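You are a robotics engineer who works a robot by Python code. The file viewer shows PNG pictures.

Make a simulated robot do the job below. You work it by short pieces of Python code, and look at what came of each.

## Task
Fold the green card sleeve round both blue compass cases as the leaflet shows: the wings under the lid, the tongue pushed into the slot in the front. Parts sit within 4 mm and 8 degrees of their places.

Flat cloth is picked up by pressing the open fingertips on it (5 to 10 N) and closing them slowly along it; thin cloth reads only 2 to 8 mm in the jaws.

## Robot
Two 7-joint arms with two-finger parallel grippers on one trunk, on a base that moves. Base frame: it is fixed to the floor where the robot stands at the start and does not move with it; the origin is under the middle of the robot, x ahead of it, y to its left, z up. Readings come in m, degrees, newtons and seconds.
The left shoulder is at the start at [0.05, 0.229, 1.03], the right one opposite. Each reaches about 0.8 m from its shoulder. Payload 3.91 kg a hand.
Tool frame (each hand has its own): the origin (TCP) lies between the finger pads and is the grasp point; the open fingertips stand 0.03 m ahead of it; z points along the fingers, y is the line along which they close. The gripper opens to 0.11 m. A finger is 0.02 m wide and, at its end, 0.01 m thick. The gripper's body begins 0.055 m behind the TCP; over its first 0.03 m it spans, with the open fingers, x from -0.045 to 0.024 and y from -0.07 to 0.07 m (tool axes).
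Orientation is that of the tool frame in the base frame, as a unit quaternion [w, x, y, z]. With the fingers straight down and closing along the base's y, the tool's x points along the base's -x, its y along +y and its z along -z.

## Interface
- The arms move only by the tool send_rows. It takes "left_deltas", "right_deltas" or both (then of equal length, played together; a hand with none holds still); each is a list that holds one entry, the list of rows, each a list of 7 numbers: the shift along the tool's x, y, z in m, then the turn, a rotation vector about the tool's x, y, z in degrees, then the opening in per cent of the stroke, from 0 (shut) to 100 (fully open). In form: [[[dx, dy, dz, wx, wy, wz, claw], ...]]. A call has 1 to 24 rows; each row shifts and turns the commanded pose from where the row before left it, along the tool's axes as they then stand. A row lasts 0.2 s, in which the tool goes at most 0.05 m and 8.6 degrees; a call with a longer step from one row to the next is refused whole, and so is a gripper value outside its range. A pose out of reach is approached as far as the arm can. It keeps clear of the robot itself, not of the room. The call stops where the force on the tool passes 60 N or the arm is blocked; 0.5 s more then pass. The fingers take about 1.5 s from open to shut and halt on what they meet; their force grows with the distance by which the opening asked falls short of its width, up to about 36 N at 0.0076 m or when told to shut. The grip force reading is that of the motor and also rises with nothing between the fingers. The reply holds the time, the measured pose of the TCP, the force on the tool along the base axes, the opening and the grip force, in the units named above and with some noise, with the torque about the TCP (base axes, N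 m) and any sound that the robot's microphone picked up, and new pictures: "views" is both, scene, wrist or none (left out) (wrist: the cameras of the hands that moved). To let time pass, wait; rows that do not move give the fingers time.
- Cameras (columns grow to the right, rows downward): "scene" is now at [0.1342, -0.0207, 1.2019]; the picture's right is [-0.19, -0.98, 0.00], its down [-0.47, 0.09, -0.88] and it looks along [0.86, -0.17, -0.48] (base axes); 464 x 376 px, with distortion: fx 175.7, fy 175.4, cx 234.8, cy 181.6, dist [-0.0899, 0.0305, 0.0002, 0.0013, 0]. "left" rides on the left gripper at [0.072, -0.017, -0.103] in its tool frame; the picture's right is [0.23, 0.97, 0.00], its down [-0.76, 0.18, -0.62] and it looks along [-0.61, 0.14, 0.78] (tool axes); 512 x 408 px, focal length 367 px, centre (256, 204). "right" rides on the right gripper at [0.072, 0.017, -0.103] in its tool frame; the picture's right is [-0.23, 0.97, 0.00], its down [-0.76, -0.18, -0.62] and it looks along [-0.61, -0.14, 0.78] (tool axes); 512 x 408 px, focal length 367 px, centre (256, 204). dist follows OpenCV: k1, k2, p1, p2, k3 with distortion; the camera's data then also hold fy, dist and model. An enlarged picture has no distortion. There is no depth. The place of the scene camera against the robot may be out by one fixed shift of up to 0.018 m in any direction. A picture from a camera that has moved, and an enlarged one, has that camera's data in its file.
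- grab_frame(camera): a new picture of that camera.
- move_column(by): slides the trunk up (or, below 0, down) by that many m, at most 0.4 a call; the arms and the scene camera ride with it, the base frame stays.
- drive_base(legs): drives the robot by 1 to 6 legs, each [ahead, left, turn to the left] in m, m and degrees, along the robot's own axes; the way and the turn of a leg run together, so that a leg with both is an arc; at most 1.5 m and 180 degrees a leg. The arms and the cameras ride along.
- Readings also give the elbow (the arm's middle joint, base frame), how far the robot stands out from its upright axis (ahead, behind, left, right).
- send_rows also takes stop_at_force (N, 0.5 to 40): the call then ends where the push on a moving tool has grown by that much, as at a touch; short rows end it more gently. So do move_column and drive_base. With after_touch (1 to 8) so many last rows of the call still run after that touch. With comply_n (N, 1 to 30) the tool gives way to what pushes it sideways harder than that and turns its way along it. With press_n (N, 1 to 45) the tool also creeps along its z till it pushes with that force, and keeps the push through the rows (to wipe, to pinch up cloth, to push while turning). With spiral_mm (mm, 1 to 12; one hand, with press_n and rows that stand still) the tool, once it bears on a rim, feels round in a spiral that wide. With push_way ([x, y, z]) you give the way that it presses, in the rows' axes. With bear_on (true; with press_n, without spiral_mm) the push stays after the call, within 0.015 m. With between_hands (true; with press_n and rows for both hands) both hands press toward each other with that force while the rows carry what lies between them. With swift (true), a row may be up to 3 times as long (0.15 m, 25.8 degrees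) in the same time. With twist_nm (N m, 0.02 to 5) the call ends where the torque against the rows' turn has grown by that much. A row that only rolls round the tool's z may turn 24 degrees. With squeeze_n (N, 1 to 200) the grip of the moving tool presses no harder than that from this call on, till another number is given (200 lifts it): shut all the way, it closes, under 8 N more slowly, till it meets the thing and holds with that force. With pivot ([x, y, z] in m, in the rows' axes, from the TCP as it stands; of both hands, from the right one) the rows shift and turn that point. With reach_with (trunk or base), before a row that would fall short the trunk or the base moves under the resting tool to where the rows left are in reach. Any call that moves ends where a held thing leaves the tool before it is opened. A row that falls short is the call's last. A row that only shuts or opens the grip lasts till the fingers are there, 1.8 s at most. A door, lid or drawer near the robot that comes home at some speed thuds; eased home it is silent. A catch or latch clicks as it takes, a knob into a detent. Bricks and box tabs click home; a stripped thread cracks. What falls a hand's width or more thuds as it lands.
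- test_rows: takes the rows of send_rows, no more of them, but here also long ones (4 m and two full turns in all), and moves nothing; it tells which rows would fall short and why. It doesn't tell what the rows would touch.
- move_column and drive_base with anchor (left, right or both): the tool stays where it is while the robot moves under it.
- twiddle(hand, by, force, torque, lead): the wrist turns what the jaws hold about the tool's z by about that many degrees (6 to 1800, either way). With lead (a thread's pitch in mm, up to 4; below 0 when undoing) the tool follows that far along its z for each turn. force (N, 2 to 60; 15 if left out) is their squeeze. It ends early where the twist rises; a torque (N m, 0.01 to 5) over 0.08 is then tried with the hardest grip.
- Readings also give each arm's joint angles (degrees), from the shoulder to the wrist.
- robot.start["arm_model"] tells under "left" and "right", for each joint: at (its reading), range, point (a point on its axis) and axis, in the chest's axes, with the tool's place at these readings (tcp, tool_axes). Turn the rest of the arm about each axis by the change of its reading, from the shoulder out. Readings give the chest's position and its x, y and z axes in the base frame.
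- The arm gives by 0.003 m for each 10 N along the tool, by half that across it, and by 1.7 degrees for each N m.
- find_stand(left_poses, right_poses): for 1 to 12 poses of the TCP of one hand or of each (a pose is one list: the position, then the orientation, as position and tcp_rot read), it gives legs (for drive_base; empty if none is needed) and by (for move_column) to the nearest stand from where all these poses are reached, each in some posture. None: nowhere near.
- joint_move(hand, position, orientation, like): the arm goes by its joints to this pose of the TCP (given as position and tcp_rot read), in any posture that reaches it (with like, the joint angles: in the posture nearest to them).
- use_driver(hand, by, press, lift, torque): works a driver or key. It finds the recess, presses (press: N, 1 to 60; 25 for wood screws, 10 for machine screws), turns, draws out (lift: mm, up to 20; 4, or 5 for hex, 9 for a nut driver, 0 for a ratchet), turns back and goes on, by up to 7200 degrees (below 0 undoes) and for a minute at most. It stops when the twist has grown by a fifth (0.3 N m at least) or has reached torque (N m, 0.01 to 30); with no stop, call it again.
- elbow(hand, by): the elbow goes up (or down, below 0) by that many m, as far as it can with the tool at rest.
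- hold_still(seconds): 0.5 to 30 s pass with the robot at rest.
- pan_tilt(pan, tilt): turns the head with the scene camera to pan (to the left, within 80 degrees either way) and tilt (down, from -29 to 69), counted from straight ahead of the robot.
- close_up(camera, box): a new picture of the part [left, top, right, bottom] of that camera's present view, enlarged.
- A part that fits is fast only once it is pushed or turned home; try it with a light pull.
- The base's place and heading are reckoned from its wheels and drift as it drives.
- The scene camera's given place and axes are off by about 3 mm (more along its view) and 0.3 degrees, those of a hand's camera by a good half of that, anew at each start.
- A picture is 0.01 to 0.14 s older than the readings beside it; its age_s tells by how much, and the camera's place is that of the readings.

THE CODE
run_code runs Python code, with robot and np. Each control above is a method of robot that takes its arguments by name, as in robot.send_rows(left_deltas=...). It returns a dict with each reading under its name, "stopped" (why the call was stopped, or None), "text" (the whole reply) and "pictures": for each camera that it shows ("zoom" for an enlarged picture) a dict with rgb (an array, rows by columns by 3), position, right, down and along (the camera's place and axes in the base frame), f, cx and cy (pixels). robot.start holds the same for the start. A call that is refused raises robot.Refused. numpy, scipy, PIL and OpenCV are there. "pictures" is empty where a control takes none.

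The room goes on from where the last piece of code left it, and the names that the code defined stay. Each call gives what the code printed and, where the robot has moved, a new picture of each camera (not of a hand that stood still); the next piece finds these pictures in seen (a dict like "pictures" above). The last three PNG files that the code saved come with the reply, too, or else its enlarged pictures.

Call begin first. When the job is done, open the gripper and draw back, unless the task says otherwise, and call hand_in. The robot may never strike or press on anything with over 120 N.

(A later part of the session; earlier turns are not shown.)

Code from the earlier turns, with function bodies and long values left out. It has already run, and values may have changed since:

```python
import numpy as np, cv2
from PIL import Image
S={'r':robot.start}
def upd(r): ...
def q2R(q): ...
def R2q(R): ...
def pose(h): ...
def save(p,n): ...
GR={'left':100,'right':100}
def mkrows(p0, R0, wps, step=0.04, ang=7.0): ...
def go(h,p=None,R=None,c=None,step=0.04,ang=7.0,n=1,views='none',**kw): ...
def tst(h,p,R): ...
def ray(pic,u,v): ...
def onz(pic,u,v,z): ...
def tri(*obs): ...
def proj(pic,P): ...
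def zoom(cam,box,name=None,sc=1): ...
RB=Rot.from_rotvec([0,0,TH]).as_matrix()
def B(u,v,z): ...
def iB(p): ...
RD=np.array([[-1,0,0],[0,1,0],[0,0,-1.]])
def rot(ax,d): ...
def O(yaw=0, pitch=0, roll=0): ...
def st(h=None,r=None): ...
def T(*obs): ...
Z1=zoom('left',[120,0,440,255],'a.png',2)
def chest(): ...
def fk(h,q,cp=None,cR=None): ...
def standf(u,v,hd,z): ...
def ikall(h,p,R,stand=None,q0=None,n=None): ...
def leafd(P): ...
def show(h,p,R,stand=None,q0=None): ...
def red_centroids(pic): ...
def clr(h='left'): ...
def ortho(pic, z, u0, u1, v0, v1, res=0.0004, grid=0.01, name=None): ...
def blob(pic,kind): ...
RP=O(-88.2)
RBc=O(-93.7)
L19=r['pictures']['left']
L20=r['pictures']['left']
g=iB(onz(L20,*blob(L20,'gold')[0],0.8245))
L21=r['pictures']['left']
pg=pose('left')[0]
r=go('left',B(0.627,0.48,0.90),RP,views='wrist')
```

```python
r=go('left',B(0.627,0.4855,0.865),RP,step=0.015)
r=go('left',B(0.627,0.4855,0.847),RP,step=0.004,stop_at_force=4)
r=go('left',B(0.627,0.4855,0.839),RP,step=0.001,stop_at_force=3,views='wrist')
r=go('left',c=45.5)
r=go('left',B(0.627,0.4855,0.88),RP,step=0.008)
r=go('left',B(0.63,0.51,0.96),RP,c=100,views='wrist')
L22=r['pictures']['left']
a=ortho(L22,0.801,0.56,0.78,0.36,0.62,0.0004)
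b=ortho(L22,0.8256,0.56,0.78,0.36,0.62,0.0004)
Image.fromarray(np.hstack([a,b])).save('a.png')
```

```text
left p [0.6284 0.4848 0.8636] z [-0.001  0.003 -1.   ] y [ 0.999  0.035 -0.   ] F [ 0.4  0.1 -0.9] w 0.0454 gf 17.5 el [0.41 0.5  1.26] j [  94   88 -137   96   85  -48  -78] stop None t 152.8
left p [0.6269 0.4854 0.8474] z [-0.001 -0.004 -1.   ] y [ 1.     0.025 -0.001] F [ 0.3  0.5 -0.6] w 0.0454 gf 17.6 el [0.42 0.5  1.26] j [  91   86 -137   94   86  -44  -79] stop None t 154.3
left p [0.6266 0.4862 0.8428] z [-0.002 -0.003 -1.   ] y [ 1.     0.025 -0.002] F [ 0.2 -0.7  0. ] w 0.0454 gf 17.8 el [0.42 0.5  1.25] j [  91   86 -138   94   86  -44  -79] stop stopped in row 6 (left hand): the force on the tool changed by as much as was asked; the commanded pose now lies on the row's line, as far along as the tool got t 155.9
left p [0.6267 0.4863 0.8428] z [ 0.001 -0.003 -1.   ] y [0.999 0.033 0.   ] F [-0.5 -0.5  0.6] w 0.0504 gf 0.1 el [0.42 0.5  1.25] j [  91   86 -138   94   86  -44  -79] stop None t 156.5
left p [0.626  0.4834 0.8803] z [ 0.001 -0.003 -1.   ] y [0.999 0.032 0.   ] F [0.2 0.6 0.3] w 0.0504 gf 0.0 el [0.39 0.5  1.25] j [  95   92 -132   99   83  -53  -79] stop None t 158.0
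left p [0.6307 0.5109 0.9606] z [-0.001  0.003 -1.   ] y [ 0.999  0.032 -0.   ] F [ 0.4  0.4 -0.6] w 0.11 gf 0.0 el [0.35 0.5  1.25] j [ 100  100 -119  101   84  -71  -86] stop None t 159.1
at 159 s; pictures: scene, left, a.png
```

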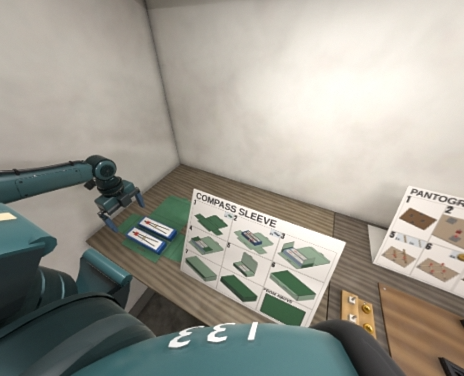

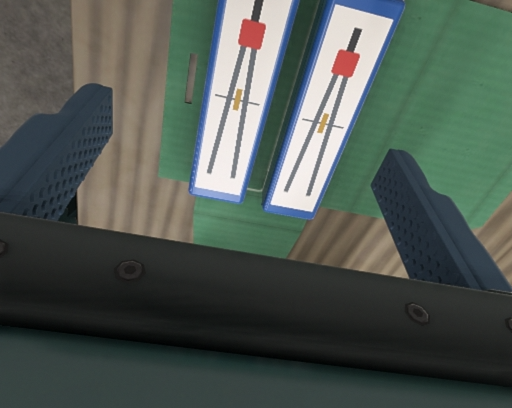

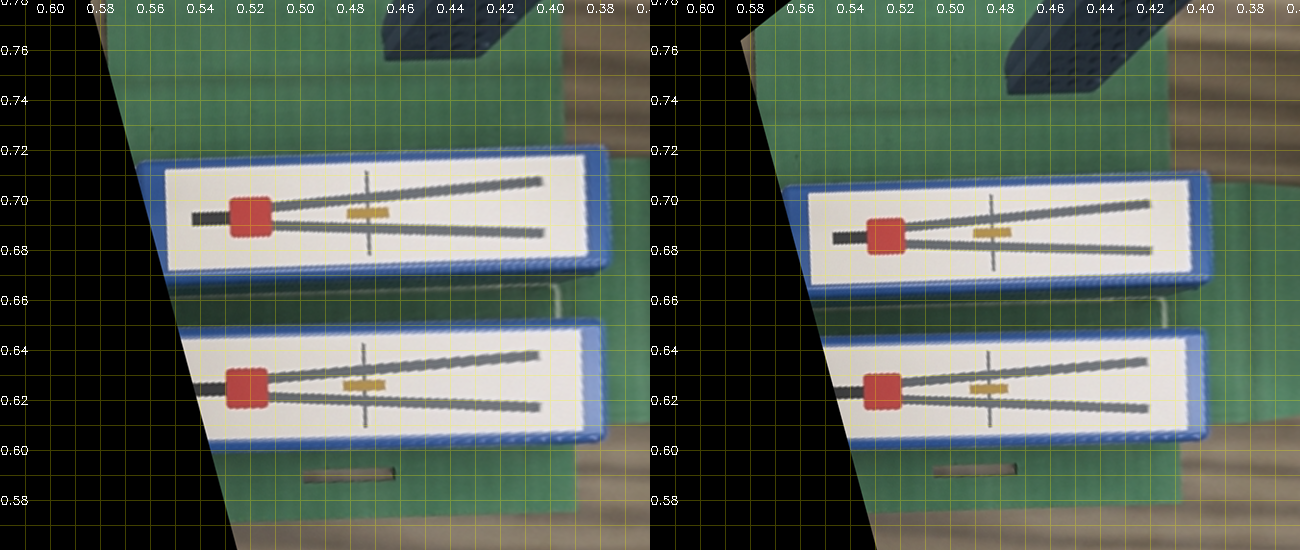

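```python
r=go('left',B(0.585,0.481,0.90),RP,c=0)
r=go('left',B(0.585,0.481,0.838),RP,step=0.012,stop_at_force=4)
r=go('left',B(0.606,0.481,0.838),RP,step=0.002,stop_at_force=4)
r=go('left',B(0.595,0.481,0.85),RP,step=0.01)
r=go('left',B(0.62,0.481,0.89),RP,step=0.02,c=100)
r=go('left',B(0.6655,0.481,0.88),RP,step=0.02,views='wrist')
L23=r['pictures']['left']
ortho(L23,0.8256,0.56,0.78,0.36,0.62,0.0004,name='a.png')
```

```text
left p [0.5858 0.4806 0.8996] z [-0.007 -0.003 -1.   ] y [ 1.     0.031 -0.007] F [ 0.7 -0.7 -0.6] w 0.0819 gf 0.1 el [0.33 0.5  1.25] j [  93  102 -126  107   78  -59  -80] stop None t 160.3
left p [0.586  0.4812 0.859 ] z [ 0.001 -0.003 -1.   ] y [1.    0.031 0.   ] F [-0.5 -0.4  1.4] w 0.0161 gf 0.1 el [0.37 0.5  1.26] j [  89   95 -133  102   79  -47  -78] stop stopped in row 5 (left hand): the force on the tool changed by as much as was asked; the commanded pose now lies on the row's line, as far along as the tool got t 162.9
left p [0.6042 0.4804 0.8369] z [-0.003  0.007 -1.   ] y [ 1.     0.031 -0.002] F [-0.6  0.1  0. ] w 0.0001 gf 5.1 el [0.41 0.5  1.25] j [  86   88 -135   97   81  -42  -76] stop None t 166.5
left p [0.5957 0.4811 0.8508] z [ 0.003 -0.002 -1.   ] y [1.    0.028 0.003] F [-0.1 -0.  -0.2] w 0.0001 gf 4.9 el [0.39 0.5  1.25] j [  87   92 -133  100   80  -45  -77] stop None t 167.2
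left p [0.6206 0.48   0.8908] z [ 0.002 -0.001 -1.   ] y [1.    0.028 0.002] F [-0.1  0.8  0.3] w 0.0679 gf 1.1 el [0.38 0.5  1.26] j [  90   94 -127  102   81  -54  -78] stop None t 168.3
left p [0.6658 0.4819 0.8785] z [ 0.003 -0.002 -1.   ] y [1.    0.028 0.003] F [ 0.3  0.2 -0.3] w 0.1097 gf 0.0 el [0.43 0.5  1.25] j [  88   84 -127   93   88  -51  -79] stop None t 169.5
at 170 s; pictures: scene, left, a.png
```

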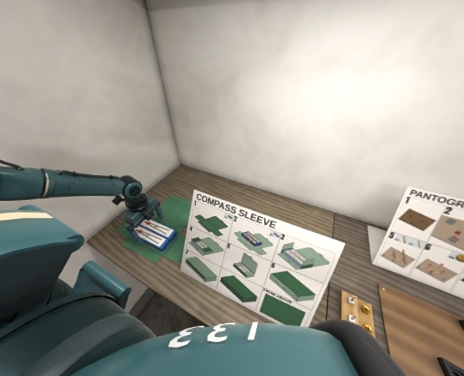

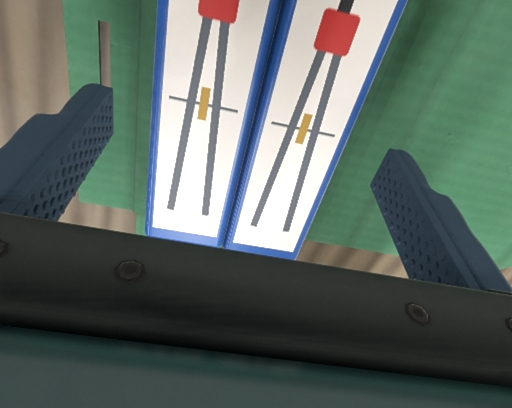

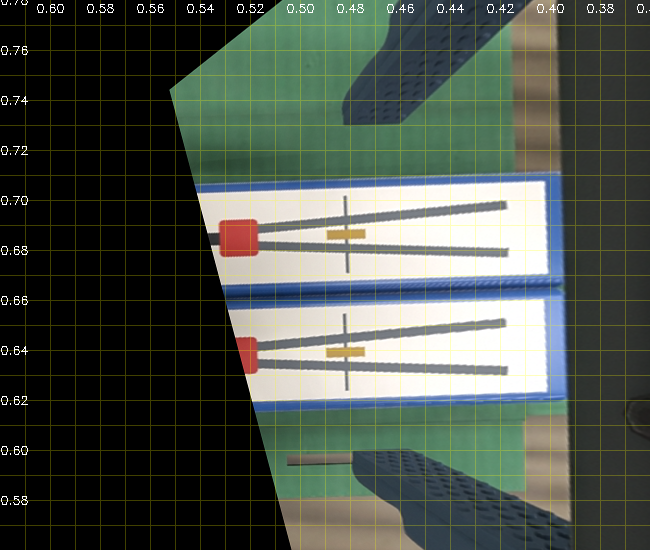

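```python
r=go('left',B(0.666,0.481,0.84),RP,step=0.008,stop_at_force=4)
if not r['stopped']:
    r=go('left',c=0,squeeze_n=6)
    r=go('left',c=100)
r=go('left',B(0.666,0.481,0.90),RP,step=0.015)
r=go('left',B(0.64,0.53,0.99),O(-90,0),views='wrist');clr()
L24=r['pictures']['left']
a=ortho(L24,0.801,0.56,0.78,0.36,0.62,0.0004)
b=ortho(L24,0.8256,0.56,0.78,0.36,0.62,0.0004)
Image.fromarray(np.hstack([a,b])).save('a.png')
```

```text
left p [0.6652 0.4806 0.8388] z [-0.002  0.004 -1.   ] y [ 0.999  0.039 -0.002] F [-0.4 -0.   0. ] w 0.1097 gf 0.1 el [0.45 0.5  1.24] j [  82   79 -127   88   89  -45  -78] stop None t 171.4
left p [0.6652 0.4805 0.8388] z [-0.002  0.004 -1.   ] y [ 0.999  0.039 -0.002] F [-0.2  0.9 -0.3] w 0.0915 gf 7.0 el [0.45 0.5  1.24] j [  82   79 -127   88   89  -45  -78] stop None t 176.6
left p [0.6652 0.4805 0.8388] z [-0.002  0.004 -1.   ] y [ 0.999  0.039 -0.002] F [-0.5 -0.6 -0.8] w 0.1096 gf 0.1 el [0.45 0.5  1.24] j [  82   79 -127   88   89  -45  -78] stop None t 177.2
left p [0.6635 0.4821 0.901 ] z [-0.004  0.001 -1.   ] y [ 0.999  0.032 -0.004] F [ 0.5 -0.5  0.8] w 0.1096 gf 0.0 el [0.41 0.5  1.26] j [  88   87 -121   96   86  -57  -79] stop None t 178.7
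left p [0.6412 0.5303 0.9879] z [-0.     0.003 -1.   ] y [ 1.     0.005 -0.   ] F [-0.3 -0.1 -0.3] w 0.1096 gf 0.1 el [0.35 0.5  1.26] j [  94   99 -109   98   87  -75  -92] stop None t 179.8
leaf clearance 0.266 max v 0.529
at 180 s; pictures: scene, left, a.png
```

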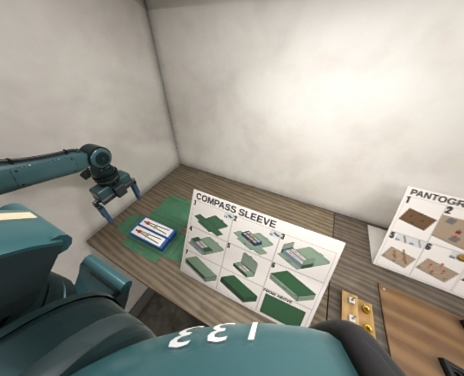

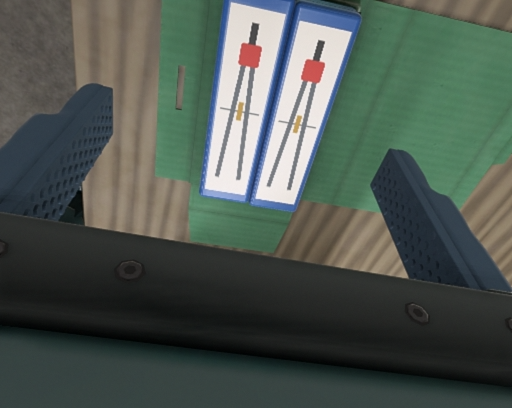

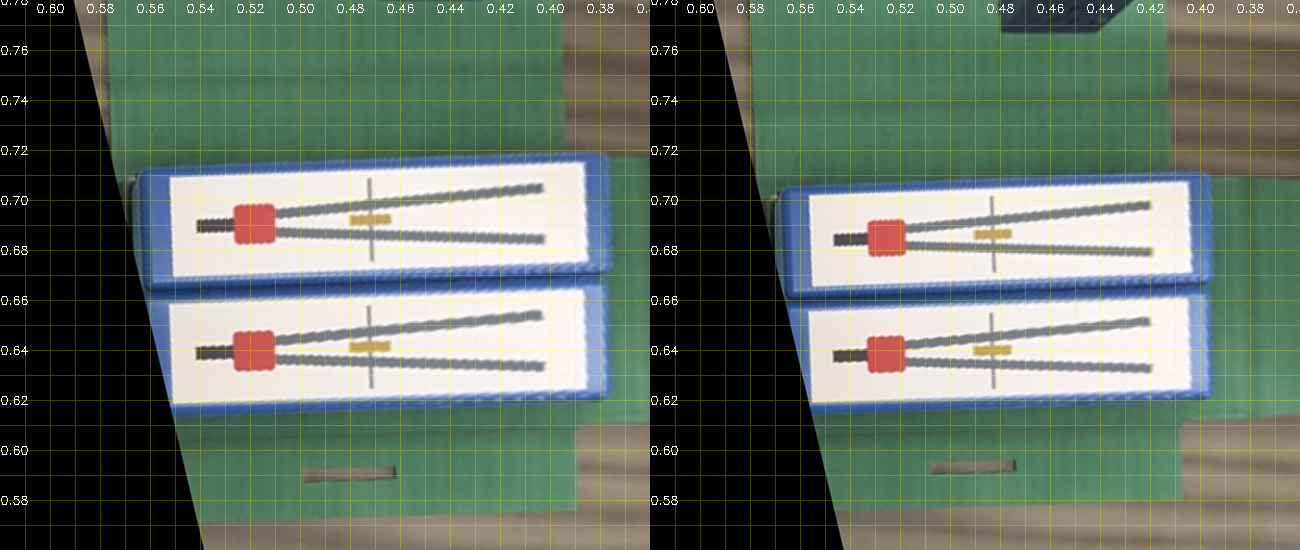

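```python
def orthoF(pic,z,c,yaw,a0,a1,b0,b1,res=0.0004,grid=0.01,name=None,gain=1,ga=0.2):
    as_=np.arange(a1,a0,-res);bs=np.arange(b1,b0,-res)
    A_,B_=np.meshgrid(as_,bs,indexing='ij')
    P=np.stack([A_,B_,np.zeros_like(A_)],-1).reshape(-1,3)@rot('z',yaw).T+np.array([c[0],c[1],z])
    px=proj(pic,P@RB.T).reshape(len(as_),len(bs),2).astype(np.float32)
    im=cv2.remap(pic['rgb'],px[...,0]-0.5,px[...,1]-0.5,cv2.INTER_CUBIC)
    if gain!=1: im=np.clip((im.astype(float)-im.mean())*gain+120,0,255).astype(np.uint8)
    if grid:
        ov=im.copy()
        for u in np.arange(np.ceil(a0/grid)*grid,a1,grid):
            y=int(round((a1-u)/res));cv2.line(ov,(0,y),(im.shape[1],y),(255,255,0),1)
        for v in np.arange(np.ceil(b0/grid)*grid,b1,grid):
            x=int(round((b1-v)/res));cv2.line(ov,(x,0),(x,im.shape[0]),(255,255,0),1)
        im=cv2.addWeighted(im,1-ga,ov,ga,0)
        for u in np.arange(np.ceil(a0/grid/2)*grid*2,a1,grid*2):
            cv2.putText(im,'%d'%round(u*1000),(0,int(round((a1-u)/res))+4),0,0.4,(255,255,255),1)
        for v in np.arange(np.ceil(b0/grid/2)*grid*2,b1,grid*2):
            cv2.putText(im,'%d'%round(v*1000),(int(round((b1-v)/res))-12,12),0,0.4,(255,255,255),1)
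    if name: Image.fromarray(im).save(name)
    return im
orthoF(Z1,0.801,(0.6588,0.480),1.8,-0.1,0.245,-0.19,0.19,0.00033,name='a.png',gain=2.5,ga=0.12);
```

```text
at 180 s; pictures: a.png
```

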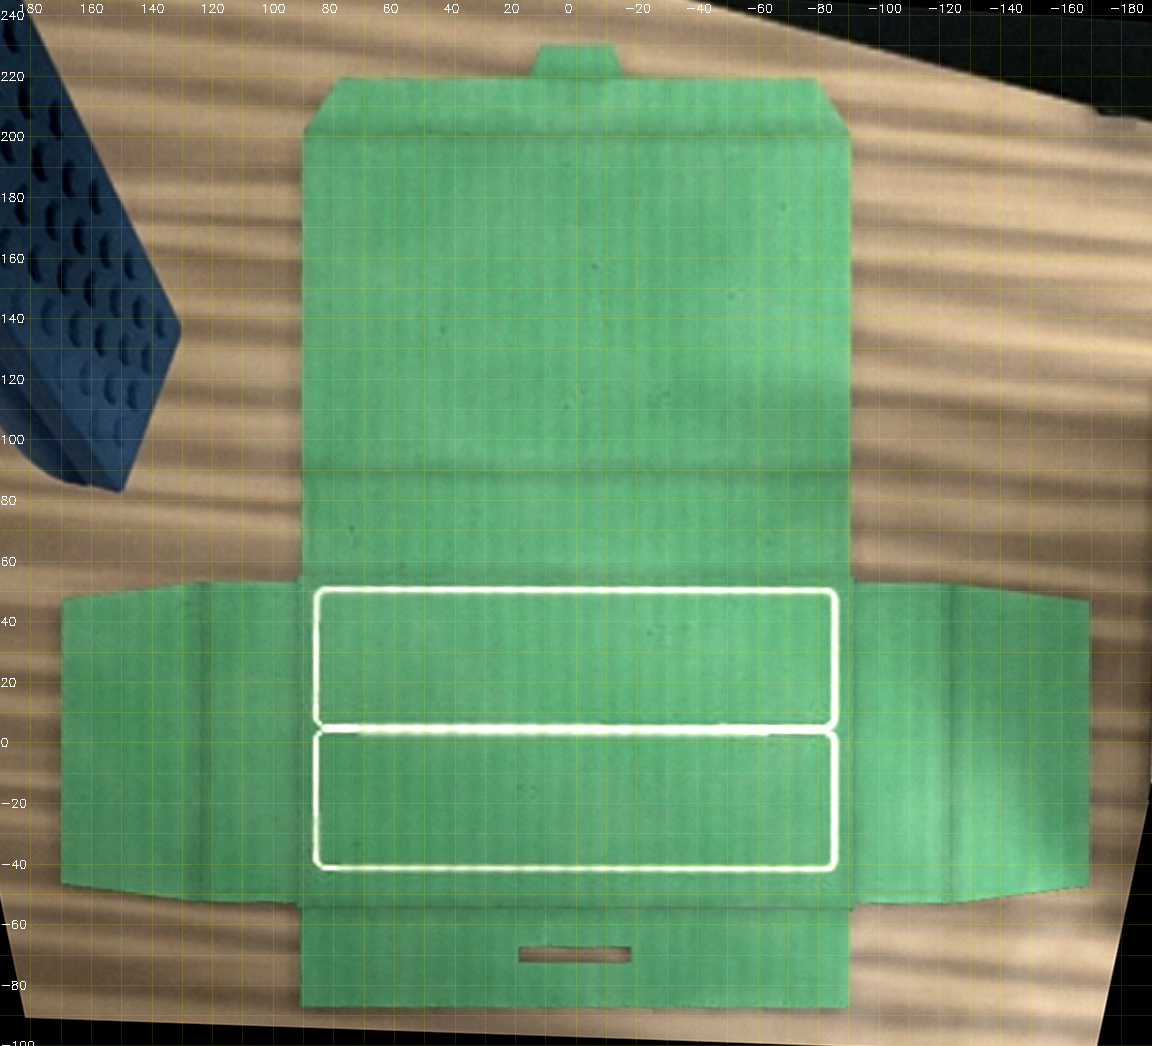

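```python
FC=np.array([0.6618,0.4809]);FY=1.8;ZC=0.8012
def F(a,b,z): # blank frame mm -> base ; z above card top
    p=rot('z',FY)@np.array([a,b,0])/1000; return B(FC[0]+p[0],FC[1]+p[1],ZC+z/1000)
def iF(p):
    q=iB(p)-np.array([FC[0],FC[1],ZC]); return q@rot('z',FY)*1000
def OF(yaw=0,tb=0,ta=0):
    # tb>0: fingers point to +b(left); ta>0: fingers point to +a
    return RB@rot('z',FY)@rot('x',tb)@rot('y',-ta)@rot('z',yaw)@RD
def goto(h,p,R=None,c=None,tol=0.0012,**kw):
    r=go(h,p,R,c,**kw)
    return r
r=go('left',B(0.65,0.52,0.97),O(0))
r=go('left',B(0.65,0.54,0.95),OF(90));clr()
r=go('left',F(0,140,90),OF(90),views='wrist');clr()
r=go('left',F(0,155,50),OF(90),step=0.015,views='wrist');clr()
L25=r['pictures']['left']
orthoF(L25,ZC,FC,FY,-0.1,0.1,0.06,0.25,0.0003,name='a.png',gain=1.5);
```

```text
left p [0.6516 0.5194 0.9727] z [ 0.004  0.001 -1.   ] y [0.008 1.    0.001] F [ 0.3  0.6 -0.1] w 0.1096 gf 0.0 el [0.37 0.5  1.26] j [  87   96 -106   97   88  -71    0] stop None t 182.9
left p [0.6484 0.5404 0.9481] z [-0.003 -0.005 -1.   ] y [-0.999 -0.035  0.004] F [-0.5 -0.8  0.5] w 0.1096 gf 0.1 el [0.38 0.5  1.26] j [  80   94 -104   91   90  -66   88] stop None t 186.2
leaf clearance 0.265 max v 0.54
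left p [0.6576 0.6208 0.8925] z [-0.002  0.001 -1.   ] y [-0.999 -0.035  0.002] F [-0.6 -0.7 -0.2] w 0.1096 gf 0.1 el [0.44 0.5  1.24] j [  72   83 -108   64  106  -57   68] stop None t 187.2
leaf clearance 0.333 max v 0.619
left p [0.6571 0.6374 0.8526] z [-0.002  0.001 -1.   ] y [-1.    -0.025  0.002] F [-0.3 -0.5  0.9] w 0.1096 gf 0.1 el [0.46 0.49 1.22] j [  63   76 -108   52  116  -52   59] stop None t 188.3
leaf clearance 0.338 max v 0.635
at 188 s; pictures: scene, left, a.png
```

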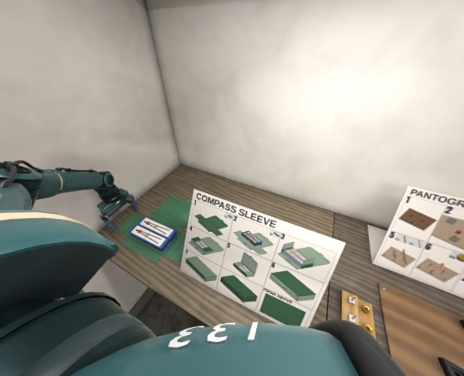

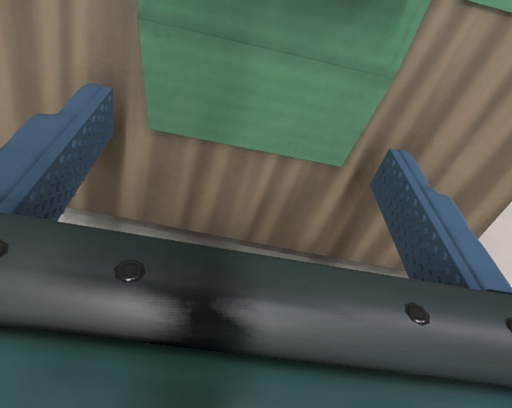

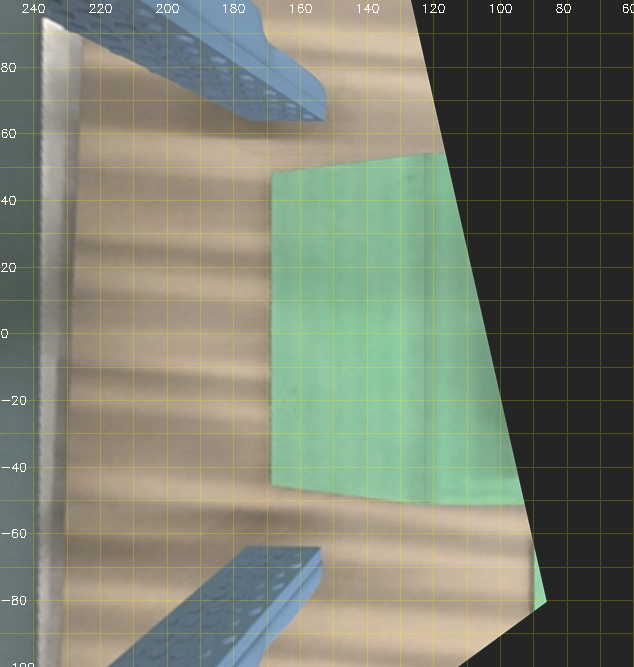

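```python
def stF(h):
    p,R=pose(h);r=S['r'];RF=RB@rot('z',FY)
    print(h,'F-frame',iF(p).round(1),'z',(RF.T@R[:,2]).round(3),'y',(RF.T@R[:,1]).round(3),'force',(np.array(r[h+'_wrist_force'])@RF).round(1),'w',r[h+'_grip_width'],'gf',r[h+'_gripper_force'],r['stopped'],[l for l in r['text'].split('\n') if 'sound' in l or 'heard' in l])
r=go('left',F(0,155,36),OF(90),step=0.004,stop_at_force=3);stF('left')
r=go('left',F(0,155,25),OF(90),step=0.0007,stop_at_force=3);stF('left')
r=upd(robot.send_rows(left_deltas=[[[0,0,0,0,0,0,100]]*5],press_n=4,views='wrist'));stF('left')
print(r['text'])
```

```text
left p [0.658  0.633  0.8361] z [ 0.002 -0.004 -1.   ] y [-0.999 -0.036 -0.002] F [ 0.  -0.3 -0.7] w 0.1096 gf 0.1 el [0.47 0.48 1.21] j [  60   74 -108   49  119  -51   57] stop None t 189.6
left F-frame [  0.9 152.1  34.9] z [ 0.002 -0.004 -1.   ] y [-1.    -0.005 -0.002] force [-0.  -0.3 -0.7] w 0.1096 gf 0.1 None []
left p [0.6569 0.6361 0.8293] z [ 0.001  0.004 -1.   ] y [-1.    -0.028 -0.001] F [ 0.2 -0.9  0.6] w 0.1096 gf 0.0 el [0.47 0.48 1.2 ] j [  59   73 -107   47  119  -50   56] stop stopped in row 11 (left hand): the force on the tool changed by as much as was asked; the commanded pose now lies on the row's line, as far along as the tool got t 192.2
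left F-frame [ -0.  155.3  28.1] z [ 0.001  0.004 -1.   ] y [-1.     0.004 -0.001] force [ 0.2 -0.9  0.6] w 0.1096 gf 0.0 stopped in row 11 (left hand): the force on the tool changed by as much as was asked; the commanded pose now lies on the row's line, as far along as the tool got []
left F-frame [-1.000e-01  1.555e+02  2.800e+01] z [ 0.  0. -1.] y [-1.     0.004  0.   ] force [ 0.  -1.1  4.8] w 0.1096 gf 0.0 None []
clock: 193.3
left_position: [0.8282, 0.3878, 0.8292]
left_tcp_rot: [0.0, -0.592, 0.806, 0.0]
left_wrist_force: [-0.3, -1.1, 4.8]
left_mean force: [-0.34, -0.9, 3.79]
left_torque: [-0.07, 0.12, 0.04]
left_grip_width: 0.1096
left_gripper_force: 0.0
left_joint angles: [58.5, 72.4, -107.1, 46.6, 119.9, -50.4, 55.7]
left_elbow: [0.605, 0.3033, 1.2002]
right_position: [0.4169, -0.5654, 1.1816]
right_tcp_rot: [0.0, 0.964, 0.267, -0.001]
right_wrist_force: [0.3, 0.2, 0.5]
right_mean force: [-0.11, -0.2, 0.24]
right_torque: [0.02, 0.05, 0.06]
right_grip_width: 0.1101
right_gripper_force: 0.0
right_joint angles: [111.6, 99.2, -83.1, 138.7, -70.3, 111.1, -6.6]
right_elbow: [0.159, -0.6613, 1.2591]
left joints allow a turn about the tool's z of: [230.0, -120.0]
trunk travel left (down, up): [-0.486, 0.017]
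robot x, y, heading: [0.3056, -0.1424, -18.6]
stands out: [0.396, 0.295, 0.719, 0.602]
chest position: [0.3082, -0.1457, 1.2666]
chest axes: [[0.9488, -0.3158, 0.0002], [0.3158, 0.9488, 0.0006], [-0.0004, -0.0005, 1.0]]
head pan, tilt: [25.0, 39.9]
stops so far: 1
at 193 s; pictures: scene, left
```

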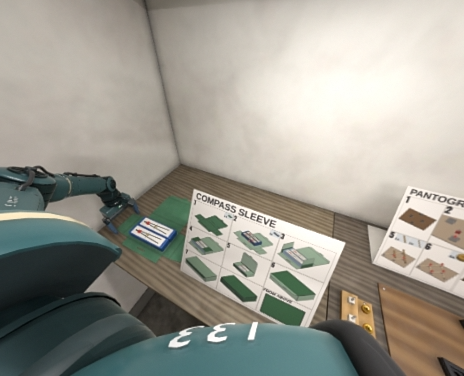

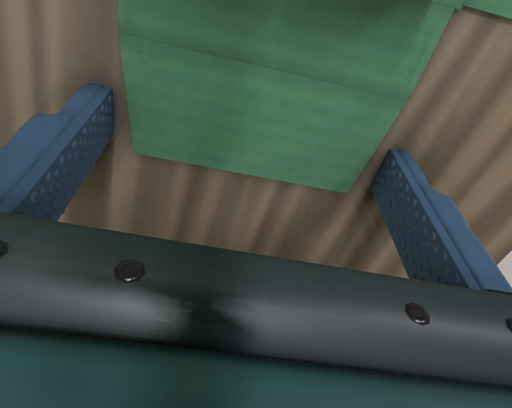

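```python
r=upd(robot.send_rows(left_deltas=[[[0,0,0,0,0,0,80]]*8],press_n=2.5,squeeze_n=8,views='wrist'));stF('left');GR['left']=80
save(r['pictures']['left'],'a.png')
r=go('left',F(0,153.5,42),OF(90),step=0.002,views='wrist');stF('left')
zoom('scene',[95,185,185,260],'b.png',2)
```

```text
left F-frame [ -0.4 155.7  28. ] z [ 0.  0. -1.] y [-1.     0.004  0.   ] force [-0.2 -0.6  2.6] w 0.1001 gf 5.5 None []
left p [0.6577 0.6337 0.8433] z [ 0.  0. -1.] y [-1.    -0.028  0.   ] F [ 0.1  0.1 -0.8] w 0.0998 gf 5.0 el [0.47 0.49 1.21] j [  61   75 -107   50  117  -52   58] stop None t 197.8
left F-frame [  0.7 152.8  42.1] z [ 0.  0. -1.] y [-1.     0.004  0.   ] force [ 0.1  0.1 -0.8] w 0.0998 gf 5.0 None []
at 198 s; pictures: scene, left, a.png, b.png
```

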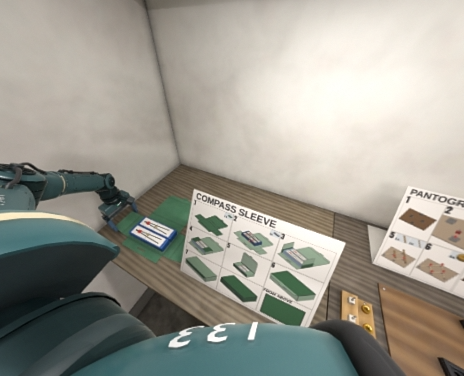

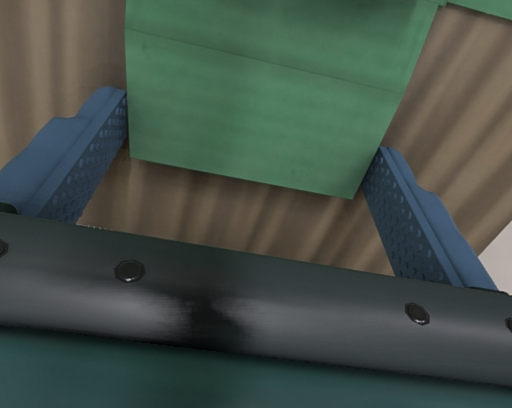

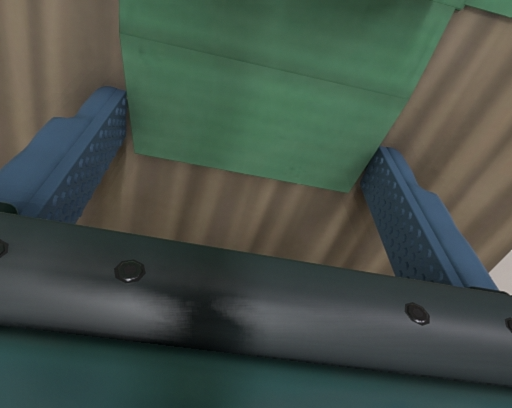

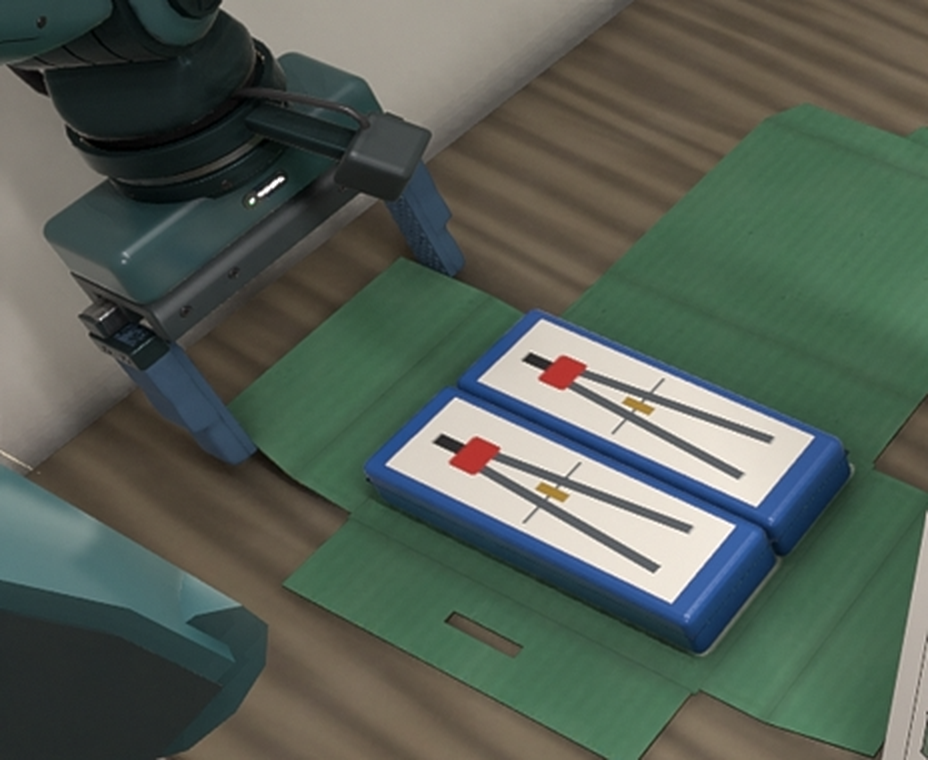

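```python
def path(h,wps,step=0.01,ang=5,views='none',**kw):
    p0,R0=pose(h)
    W=[(w[0],w[1],w[2] if len(w)>2 else GR[h]) for w in wps]
    GR[h]=W[-1][2]
    rows=mkrows(p0,R0,W,step,ang)
    for i in range(0,len(rows),24):
        r=upd(robot.send_rows(**{h+'_deltas':[rows[i:i+24]]},views=views if i+24>=len(rows) else 'none',**kw))
        if r['stopped']: break
    stF(h);return r
def arcL(t,rad=53.5): return F(0,91.5+rad*np.cos(np.radians(t))+10,-1+rad*np.sin(np.radians(t))+29)
r=path('left',[(arcL(t),OF(90)) for t in np.arange(18,51,3)]+[(arcL(50),OF(90))]*4,views='wrist')
print(r['left_mean force'] if 'left_mean force' in r else '')
zoom('scene',[95,185,185,260],'b.png',2);
```

```text
left F-frame [ -1.3 139.1  68.7] z [ 0.001  0.002 -1.   ] y [-1.    -0.006 -0.001] force [ 0.4  0.8 -0.7] w 0.0993 gf 9.7 None []
[0.21, 0.62, -0.65]
at 201 s; pictures: scene, left, b.png
```

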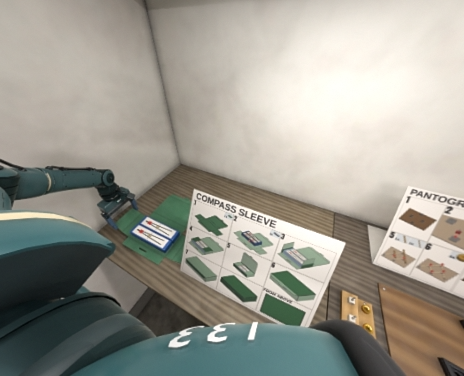

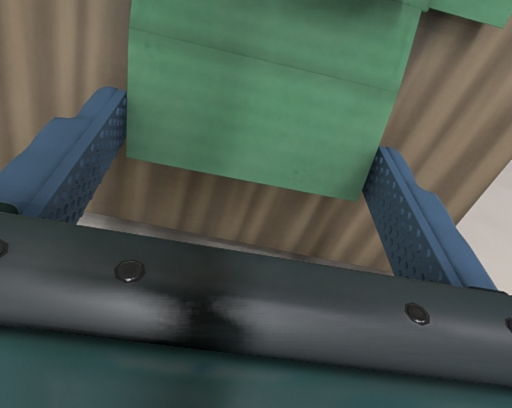

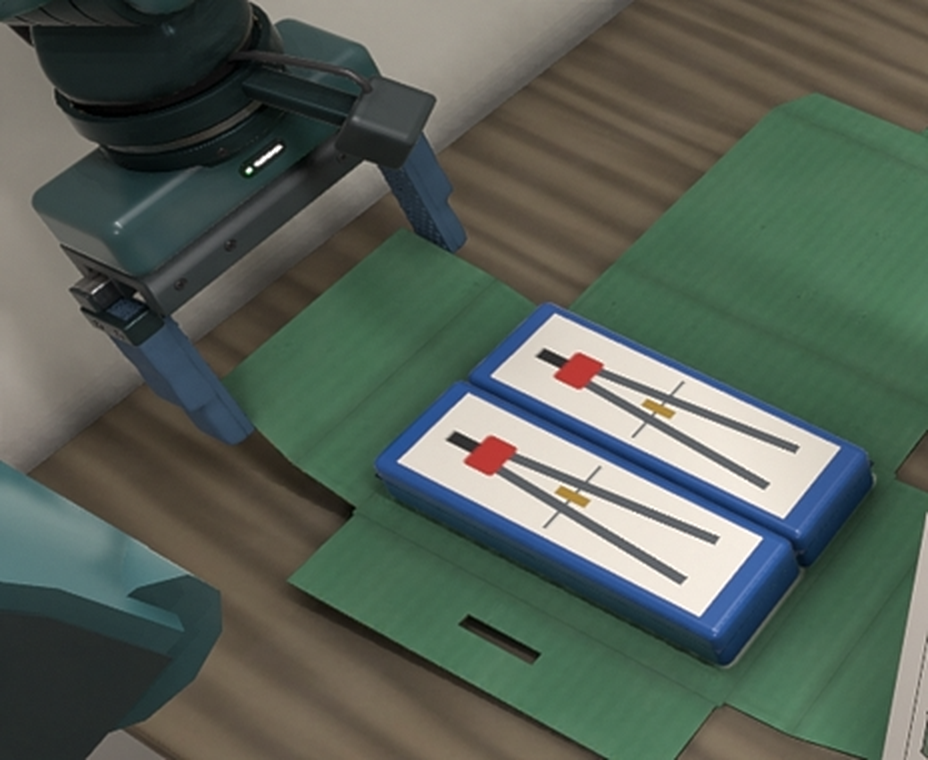

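```python
r=path('left',[(arcL(t),OF(90)) for t in np.arange(47,4,-3)],views='wrist')
save(r['pictures']['left'],'a.png')
r=go('left',c=100)
r=go('left',F(0,140,90),OF(90),step=0.015,views='wrist')
zoom('scene',[95,185,185,260],'b.png',2);
```

```text
left F-frame [  0.5 153.4  33.2] z [ 0.001  0.002 -1.   ] y [-1.    -0.001 -0.001] force [-0.3  1.   1. ] w 0.0986 gf 8.6 None []
left p [0.6574 0.6331 0.8337] z [ 0.001  0.002 -1.   ] y [-0.999 -0.032 -0.001] F [0.4 0.4 0.1] w 0.1096 gf 0.1 el [0.47 0.48 1.21] j [  58   74 -105   49  117  -51   58] stop None t 204.8
left p [0.6575 0.6215 0.8927] z [ 0.002  0.003 -1.   ] y [-0.999 -0.032 -0.002] F [ 0.5 -0.  -0.4] w 0.1096 gf 0.0 el [0.43 0.5  1.24] j [  67   83 -103   63  105  -57   68] stop None t 206.1
at 206 s; pictures: scene, left, a.png, b.png
```

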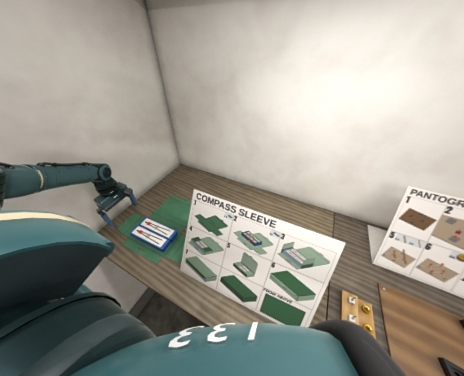

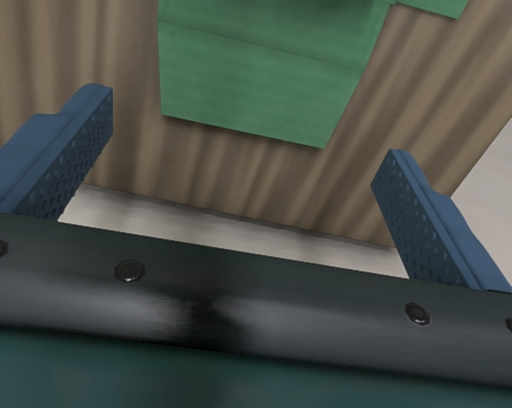

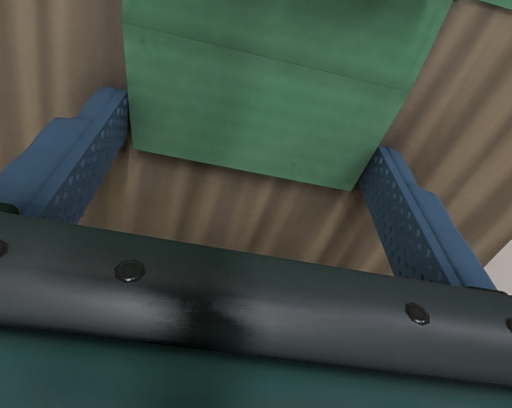

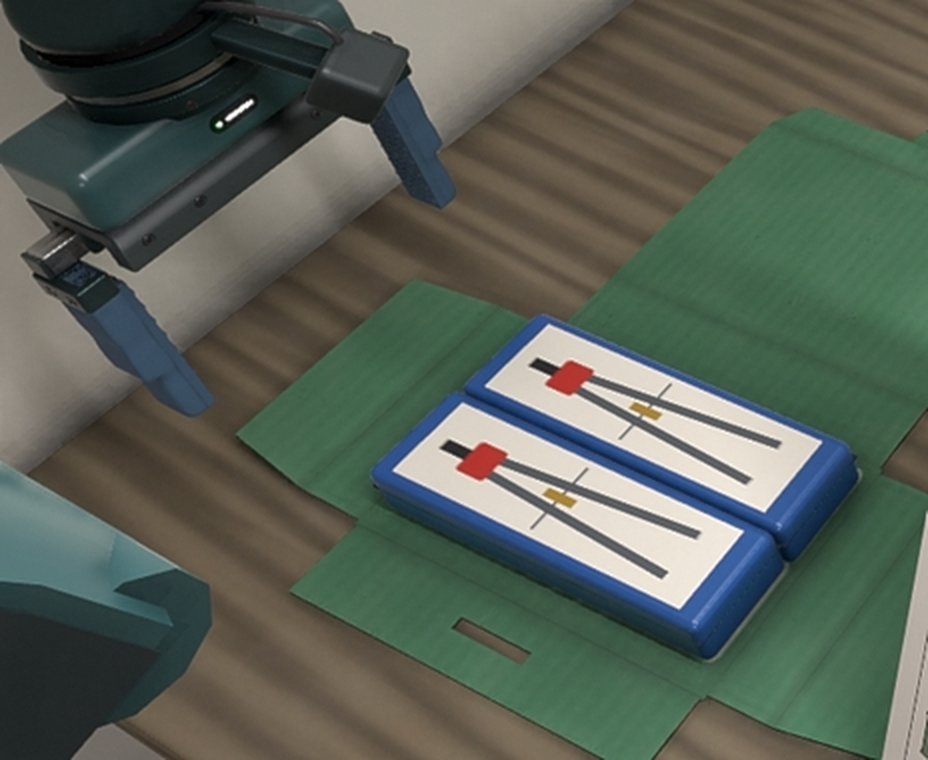

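```python
r=go('left',B(0.62,0.50,1.0),O(45))
r=go('left',B(0.60,0.46,1.12),O(0));clr()
def TL(az,tilt,spin=0):
    # fingers lean 'tilt' deg from straight down toward azimuth az (0=+a, 90=+b); spin 0: camera underneath, 180: camera on top
    return RB@rot('z',FY+az)@rot('y',-tilt)@rot('z',spin)@RD
def tipp(p,R): return p-R[:,2]*0.03
poses={
'Lwing':('left',F(0,155,28),OF(90)),
'Lwing2':('left',F(0,70,60),OF(90)),
'Rhold':('right',tipp(F(-19,-10,33),TL(30,45)),TL(30,45)),
'Rhold180':('right',tipp(F(-19,-10,33),TL(30,45,180)),TL(30,45,180)),
'Rwing':('right',F(-90,-130,28),OF(-90)),
'Lhold':('left',tipp(F(-90,45,33),TL(-20,40)),TL(-20,40)),
'Llid':('left',F(140,25,28),OF(0)),
'Rfront':('right',F(-175,25,20),TL(0,70)),
'Lfront':('left',F(-175,25,20),TL(0,70)),
}
for s in [(0.2,0.2,35,1.2),(0.15,0.22,25,1.15),(0.15,0.25,35,1.15),(0.2,0.15,30,1.15)]:
    stn=standf(*s);print(s)
    for k,(h,p,R) in poses.items():
        o=ikall(h,p,R,stn,q0=[70,50,-100,80,100,-60,0] if h=='left' else [70,50,-100,80,-80,60,0])
        m=[x for x in o if x[0]==-100]
        print('  ',k,len(o),'maxelv',round(max([iB(x[2][3])[1] for x in o],default=0),2),'leaf',round(min([leafd(x[2]) for x in o],default=0),2),m[0][1].round().astype(int) if m else None)
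```

```text
left p [0.62   0.5003 0.9982] z [ 0.    -0.004 -1.   ] y [-0.701  0.713 -0.003] F [-0.1 -0.1  0.3] w 0.1096 gf 0.0 el [0.34 0.5  1.28] j [ 74 104 -91 107  89 -73  48] stop None t 208.0
left p [0.6011 0.4588 1.1203] z [-0.001  0.004 -1.   ] y [0.    1.    0.004] F [-0.5  0.5 -1.3] w 0.1096 gf 0.1 el [0.3  0.49 1.29] j [ 83 109 -77 119  95 -94  10] stop None t 209.9
leaf clearance 0.293 max v 0.494
(0.2, 0.2, 35, 1.2)
   Lwing 0 maxelv 0 leaf 0 None
   Lwing2 9 maxelv 0.57 leaf 0.26 [  78   -1 -100   41   89  -74  100]
   Rhold 4 maxelv 0.25 leaf 0.1 [  65   19 -100   98 -163   79  -82]
   Rhold180 4 maxelv 0.25 leaf 0.1 [  65   19 -100   98 -163   79   98]
   Rwing 8 maxelv 0.18 leaf 0.09 [  70   31 -100  103 -112   75   20]
   Lhold 9 maxelv 0.7 leaf 0.33 [  69   41 -100  103   51  -33   25]
   Llid 0 maxelv 0 leaf 0 None
   Rfront 0 maxelv 0 leaf 0 None
   Lfront 8 maxelv 0.69 leaf 0.33 [  42   46 -100  111  131   43  -75]
(0.15, 0.22, 25, 1.15)
   Lwing 9 maxelv 0.59 leaf 0.35 [  80    6 -100   26   95  -76   87]
   Lwing2 9 maxelv 0.6 leaf 0.26 [  84    7 -100   45   93  -78  105]
   Rhold 5 maxelv 0.21 leaf 0.14 [  74   14 -100   94 -154   71  -91]
   Rhold180 5 maxelv 0.21 leaf 0.14 [  74   14 -100   94 -154   71   89]
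   Rwing 8 maxelv 0.15 leaf 0.12 [  79   24 -100   94 -101   77    6]
   Lhold 9 maxelv 0.74 leaf 0.33 [  76   48 -100  109   51  -38   35]
   Llid 0 maxelv 0 leaf 0 None
   Rfront 0 maxelv 0 leaf 0 None
   Lfront 8 maxelv 0.72 leaf 0.33 [  47   50 -100  120  143   54  -80]
(0.15, 0.25, 35, 1.15)
   Lwing 0 maxelv 0 leaf 0 None
   Lwing2 8 maxelv 0.52 leaf 0.26 [  80  -23 -100    8   95  -80   88]
   Rhold 5 maxelv 0.23 leaf 0.11 [  72   32 -100  109 -157   77  -85]
   Rhold180 5 maxelv 0.23 leaf 0.11 [  72   32 -100  109 -157   77   95]
   Rwing 8 maxelv 0.15 leaf 0.11 [  78   43 -100  110 -105   76   12]
   Lhold 9 maxelv 0.73 leaf 0.33 [  76   30 -100  102   54  -40   33]
   Llid 0 maxelv 0 leaf 0 None
   Rfront 1 maxelv 0.34 leaf 0.24 None
   Lfront 7 maxelv 0.73 leaf 0.33 [  49   36 -100  115  148   52  -87]
(0.2, 0.15, 30, 1.15)
   Lwing 9 maxelv 0.55 leaf 0.34 [  80    9 -100   25   96  -76   78]
   Lwing2 9 maxelv 0.57 leaf 0.26 [  84   13 -100   51   93  -78   99]
   Rhold 5 maxelv 0.21 leaf 0.1 [  73    5 -100   88 -153   77  -86]
   Rhold180 5 maxelv 0.21 leaf 0.1 [  73    5 -100   88 -153   77   94]
   Rwing 7 maxelv 0.16 leaf 0.09 [  79   17 -100   93 -102   78   17]
   Lhold 9 maxelv 0.68 leaf 0.33 [  76   54 -100  108   65  -33   15]
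   Llid 0 maxelv 0 leaf 0 None
   Rfront 0 maxelv 0 leaf 0 None
   Lfront 8 maxelv 0.67 leaf 0.33 [  48   61 -100  120  135   41  -72]
at 210 s; pictures: scene, left
```

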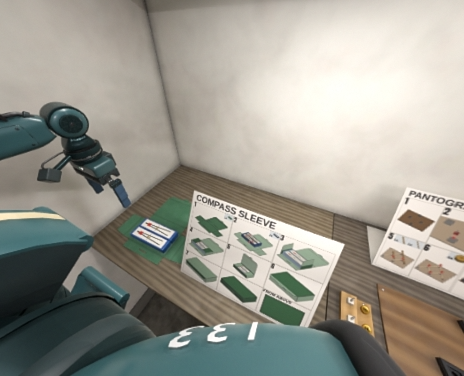

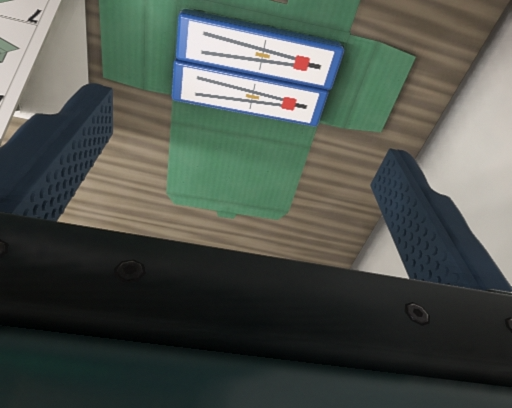

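```python
poses={
'Lwing':('left',F(0,155,28),OF(90)),
'Lwing2':('left',F(0,70,60),OF(90)),
'Rhold50':('right',tipp(F(-19,-10,33),TL(50,40)),TL(50,40)),
'Rhold30':('right',tipp(F(-19,-10,33),TL(30,40)),TL(30,40)),
'Rhold0':('right',tipp(F(-19,-10,33),TL(0,40)),TL(0,40)),
'Rwing':('right',F(-90,-130,28),OF(-90)),
'Lhold':('left',tipp(F(-90,45,33),TL(-20,40)),TL(-20,40)),
'Llid':('left',F(140,25,28),OF(0)),
'Rfront':('right',F(-175,25,20),TL(0,45)),
'Lfront':('left',F(-175,25,20),TL(0,70)),
}
for s in [(0.23,0.11,22,1.17),(0.23,0.11,22,1.26)]:
    stn=standf(*s);print(s)
    for k,(h,p,R) in poses.items():
        o=ikall(h,p,R,stn,q0=[70,50,-100,80,100,-60,0] if h=='left' else [70,20,-100,80,-120,60,0])
        m=[x for x in o if x[0]==-100]
        print('  ',k,[x[0] for x in o],'maxelv',round(max([iB(x[2][3])[1] for x in o],default=0),2),'leaf',round(min([leafd(x[2]) for x in o],default=0),2),m[0][1].round().astype(int) if m else None)
st()
```

```text
(0.23, 0.11, 22, 1.17)
   Lwing [-145, -130, -115, -100, -85, -70, -55, -40, -25] maxelv 0.58 leaf 0.34 [  79   34 -100   49   94  -71   85]
   Lwing2 [-145, -130, -115, -100, -85, -70, -55, -40, -25] maxelv 0.59 leaf 0.26 [  82   35 -100   68   90  -74  103]
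   Rhold50 [-130, -115, -100, -85, -70] maxelv 0.12 leaf 0.11 [  72   -6 -100   74 -143   57 -112]
   Rhold30 [-115, -100, -85] maxelv 0.13 leaf 0.14 [  71  -14 -100   66 -146   71  -95]
   Rhold0 [] maxelv 0 leaf 0 None
   Rwing [-145, -130, -115, -100, -85, -70, -55] maxelv 0.14 leaf 0.11 [  75   -3 -100   76 -103   78   12]
   Lhold [-145, -130, -115, -100, -85, -70, -55, -40, -25] maxelv 0.65 leaf 0.33 [  70   73 -100  112   68  -26    7]
   Llid [] maxelv 0 leaf 0 None
   Rfront [] maxelv 0 leaf 0 None
   Lfront [-145, -130, -115, -100, -85, -70, -55, -40, -25] maxelv 0.65 leaf 0.33 [  39   75 -100  119  116   43  -53]
(0.23, 0.11, 22, 1.26)
   Lwing [-145, -130, -115, -100, -85, -70, -55, -40, -25] maxelv 0.54 leaf 0.34 [  68   23 -100   28   97  -64   75]
   Lwing2 [-145, -130, -115, -100, -85, -70, -55, -40, -25] maxelv 0.57 leaf 0.26 [  73   30 -100   57   87  -66   99]
   Rhold50 [-130, -115, -100, -85] maxelv 0.12 leaf 0.14 [  60   -9 -100   60 -153   49 -114]
   Rhold30 [-115, -100] maxelv 0.13 leaf 0.18 [  58  -18 -100   51 -157   61  -96]
   Rhold0 [] maxelv 0 leaf 0 None
   Rwing [-145, -130, -115, -100, -85, -70, -55] maxelv 0.14 leaf 0.12 [  63   -6 -100   64 -112   73    6]
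   Lhold [-145, -130, -115, -100, -85, -70, -55, -40, -25] maxelv 0.64 leaf 0.33 [  58   65 -100  100   58  -16   11]
   Llid [] maxelv 0 leaf 0 None
   Rfront [] maxelv 0 leaf 0 None
   Lfront [-145, -130, -115, -100, -85, -70, -55, -40, -25] maxelv 0.63 leaf 0.33 [  32   62 -100  101  105   47  -41]
left p [0.6011 0.4588 1.1203] z [-0.001  0.004 -1.   ] y [0.    1.    0.004] F [-0.5  0.5 -1.3] w 0.1096 gf 0.1 el [0.3  0.49 1.29] j [ 83 109 -77 119  95 -94  10] stop None t 209.9
right p [ 0.5785 -0.3984  1.1816] z [-0.002 -0.001 -1.   ] y [ 0.766 -0.643 -0.001] F [0.4 0.8 0.1] w 0.1101 gf 0.0 el [ 0.36 -0.58  1.26] j [110 100 -83 139 -71 110  -7] stop None t 209.9
at 210 s; pictures: none, as the robot has not moved
```

```python
r=go('left',B(0.70,0.40,1.20),O(0))
r=go('left',B(0.85,0.07,1.20),O(-10));clr()
r=go('right',B(0.66,-0.27,1.20),O(-60))
def base():
    x,y,hd=S['r']['robot x, y, heading']; b=iB([x,y,0]); print('base',b[:2].round(3),round(hd+19,1),'chest z',S['r']['chest position'][2],'out',S['r']['stands out']); return b[:2],hd+19
base()
r=upd(robot.drive_base(legs=[[-0.12,0,0],[0,0.09,0],[0,0,28]]));print(r['stopped']);base();st()
```

```text
left p [0.698  0.4004 1.2001] z [-0.002  0.002 -1.   ] y [-0.004  1.     0.002] F [ 0.4 -0.2 -0.4] w 0.1096 gf 0.0 el [0.44 0.5  1.28] j [  87   83  -65  107   97 -112   25] stop None t 211.1
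left p [0.8532 0.0681 1.1998] z [-0.     0.002 -1.   ] y [0.173 0.985 0.002] F [ 0.3 -0.6  0.1] w 0.1096 gf 0.1 el [0.67 0.3  1.32] j [  99   23  -82   78   96 -103   46] stop None t 213.6
leaf clearance 0.268 max v 0.298
right p [ 0.6604 -0.2691  1.2006] z [ 0.    -0.004 -1.   ] y [ 0.864  0.503 -0.002] F [ 1.1 -0.6 -0.2] w 0.1101 gf 0.1 el [ 0.54 -0.53  1.32] j [107  64 -82 130 -70 103 -51] stop None t 216.8
base [ 0.335 -0.035] 0.4 chest z 1.2724 out [0.563, 0.295, 0.4, 0.56]
None
base [0.22  0.051] 28.2 chest z 1.2729 out [0.563, 0.295, 0.399, 0.56]
left p [0.6203 0.3869 1.1999] z [ 0.001 -0.004 -1.   ] y [-0.308  0.951 -0.004] F [-0.2  0.  -0.9] w 0.1096 gf 0.0 el [0.36 0.51 1.32] j [  99   23  -82   79   96 -103   46] stop None t 220.6
right p [ 6.1020e-01 -2.0000e-04  1.1999e+00] z [ 0.  0. -1.] y [0.527 0.85  0.   ] F [ 0.9 -0.7  0. ] w 0.1101 gf 0.0 el [ 0.63 -0.29  1.32] j [106  64 -82 130 -70 102 -51] stop None t 220.6
at 221 s; pictures: scene, right, left
```

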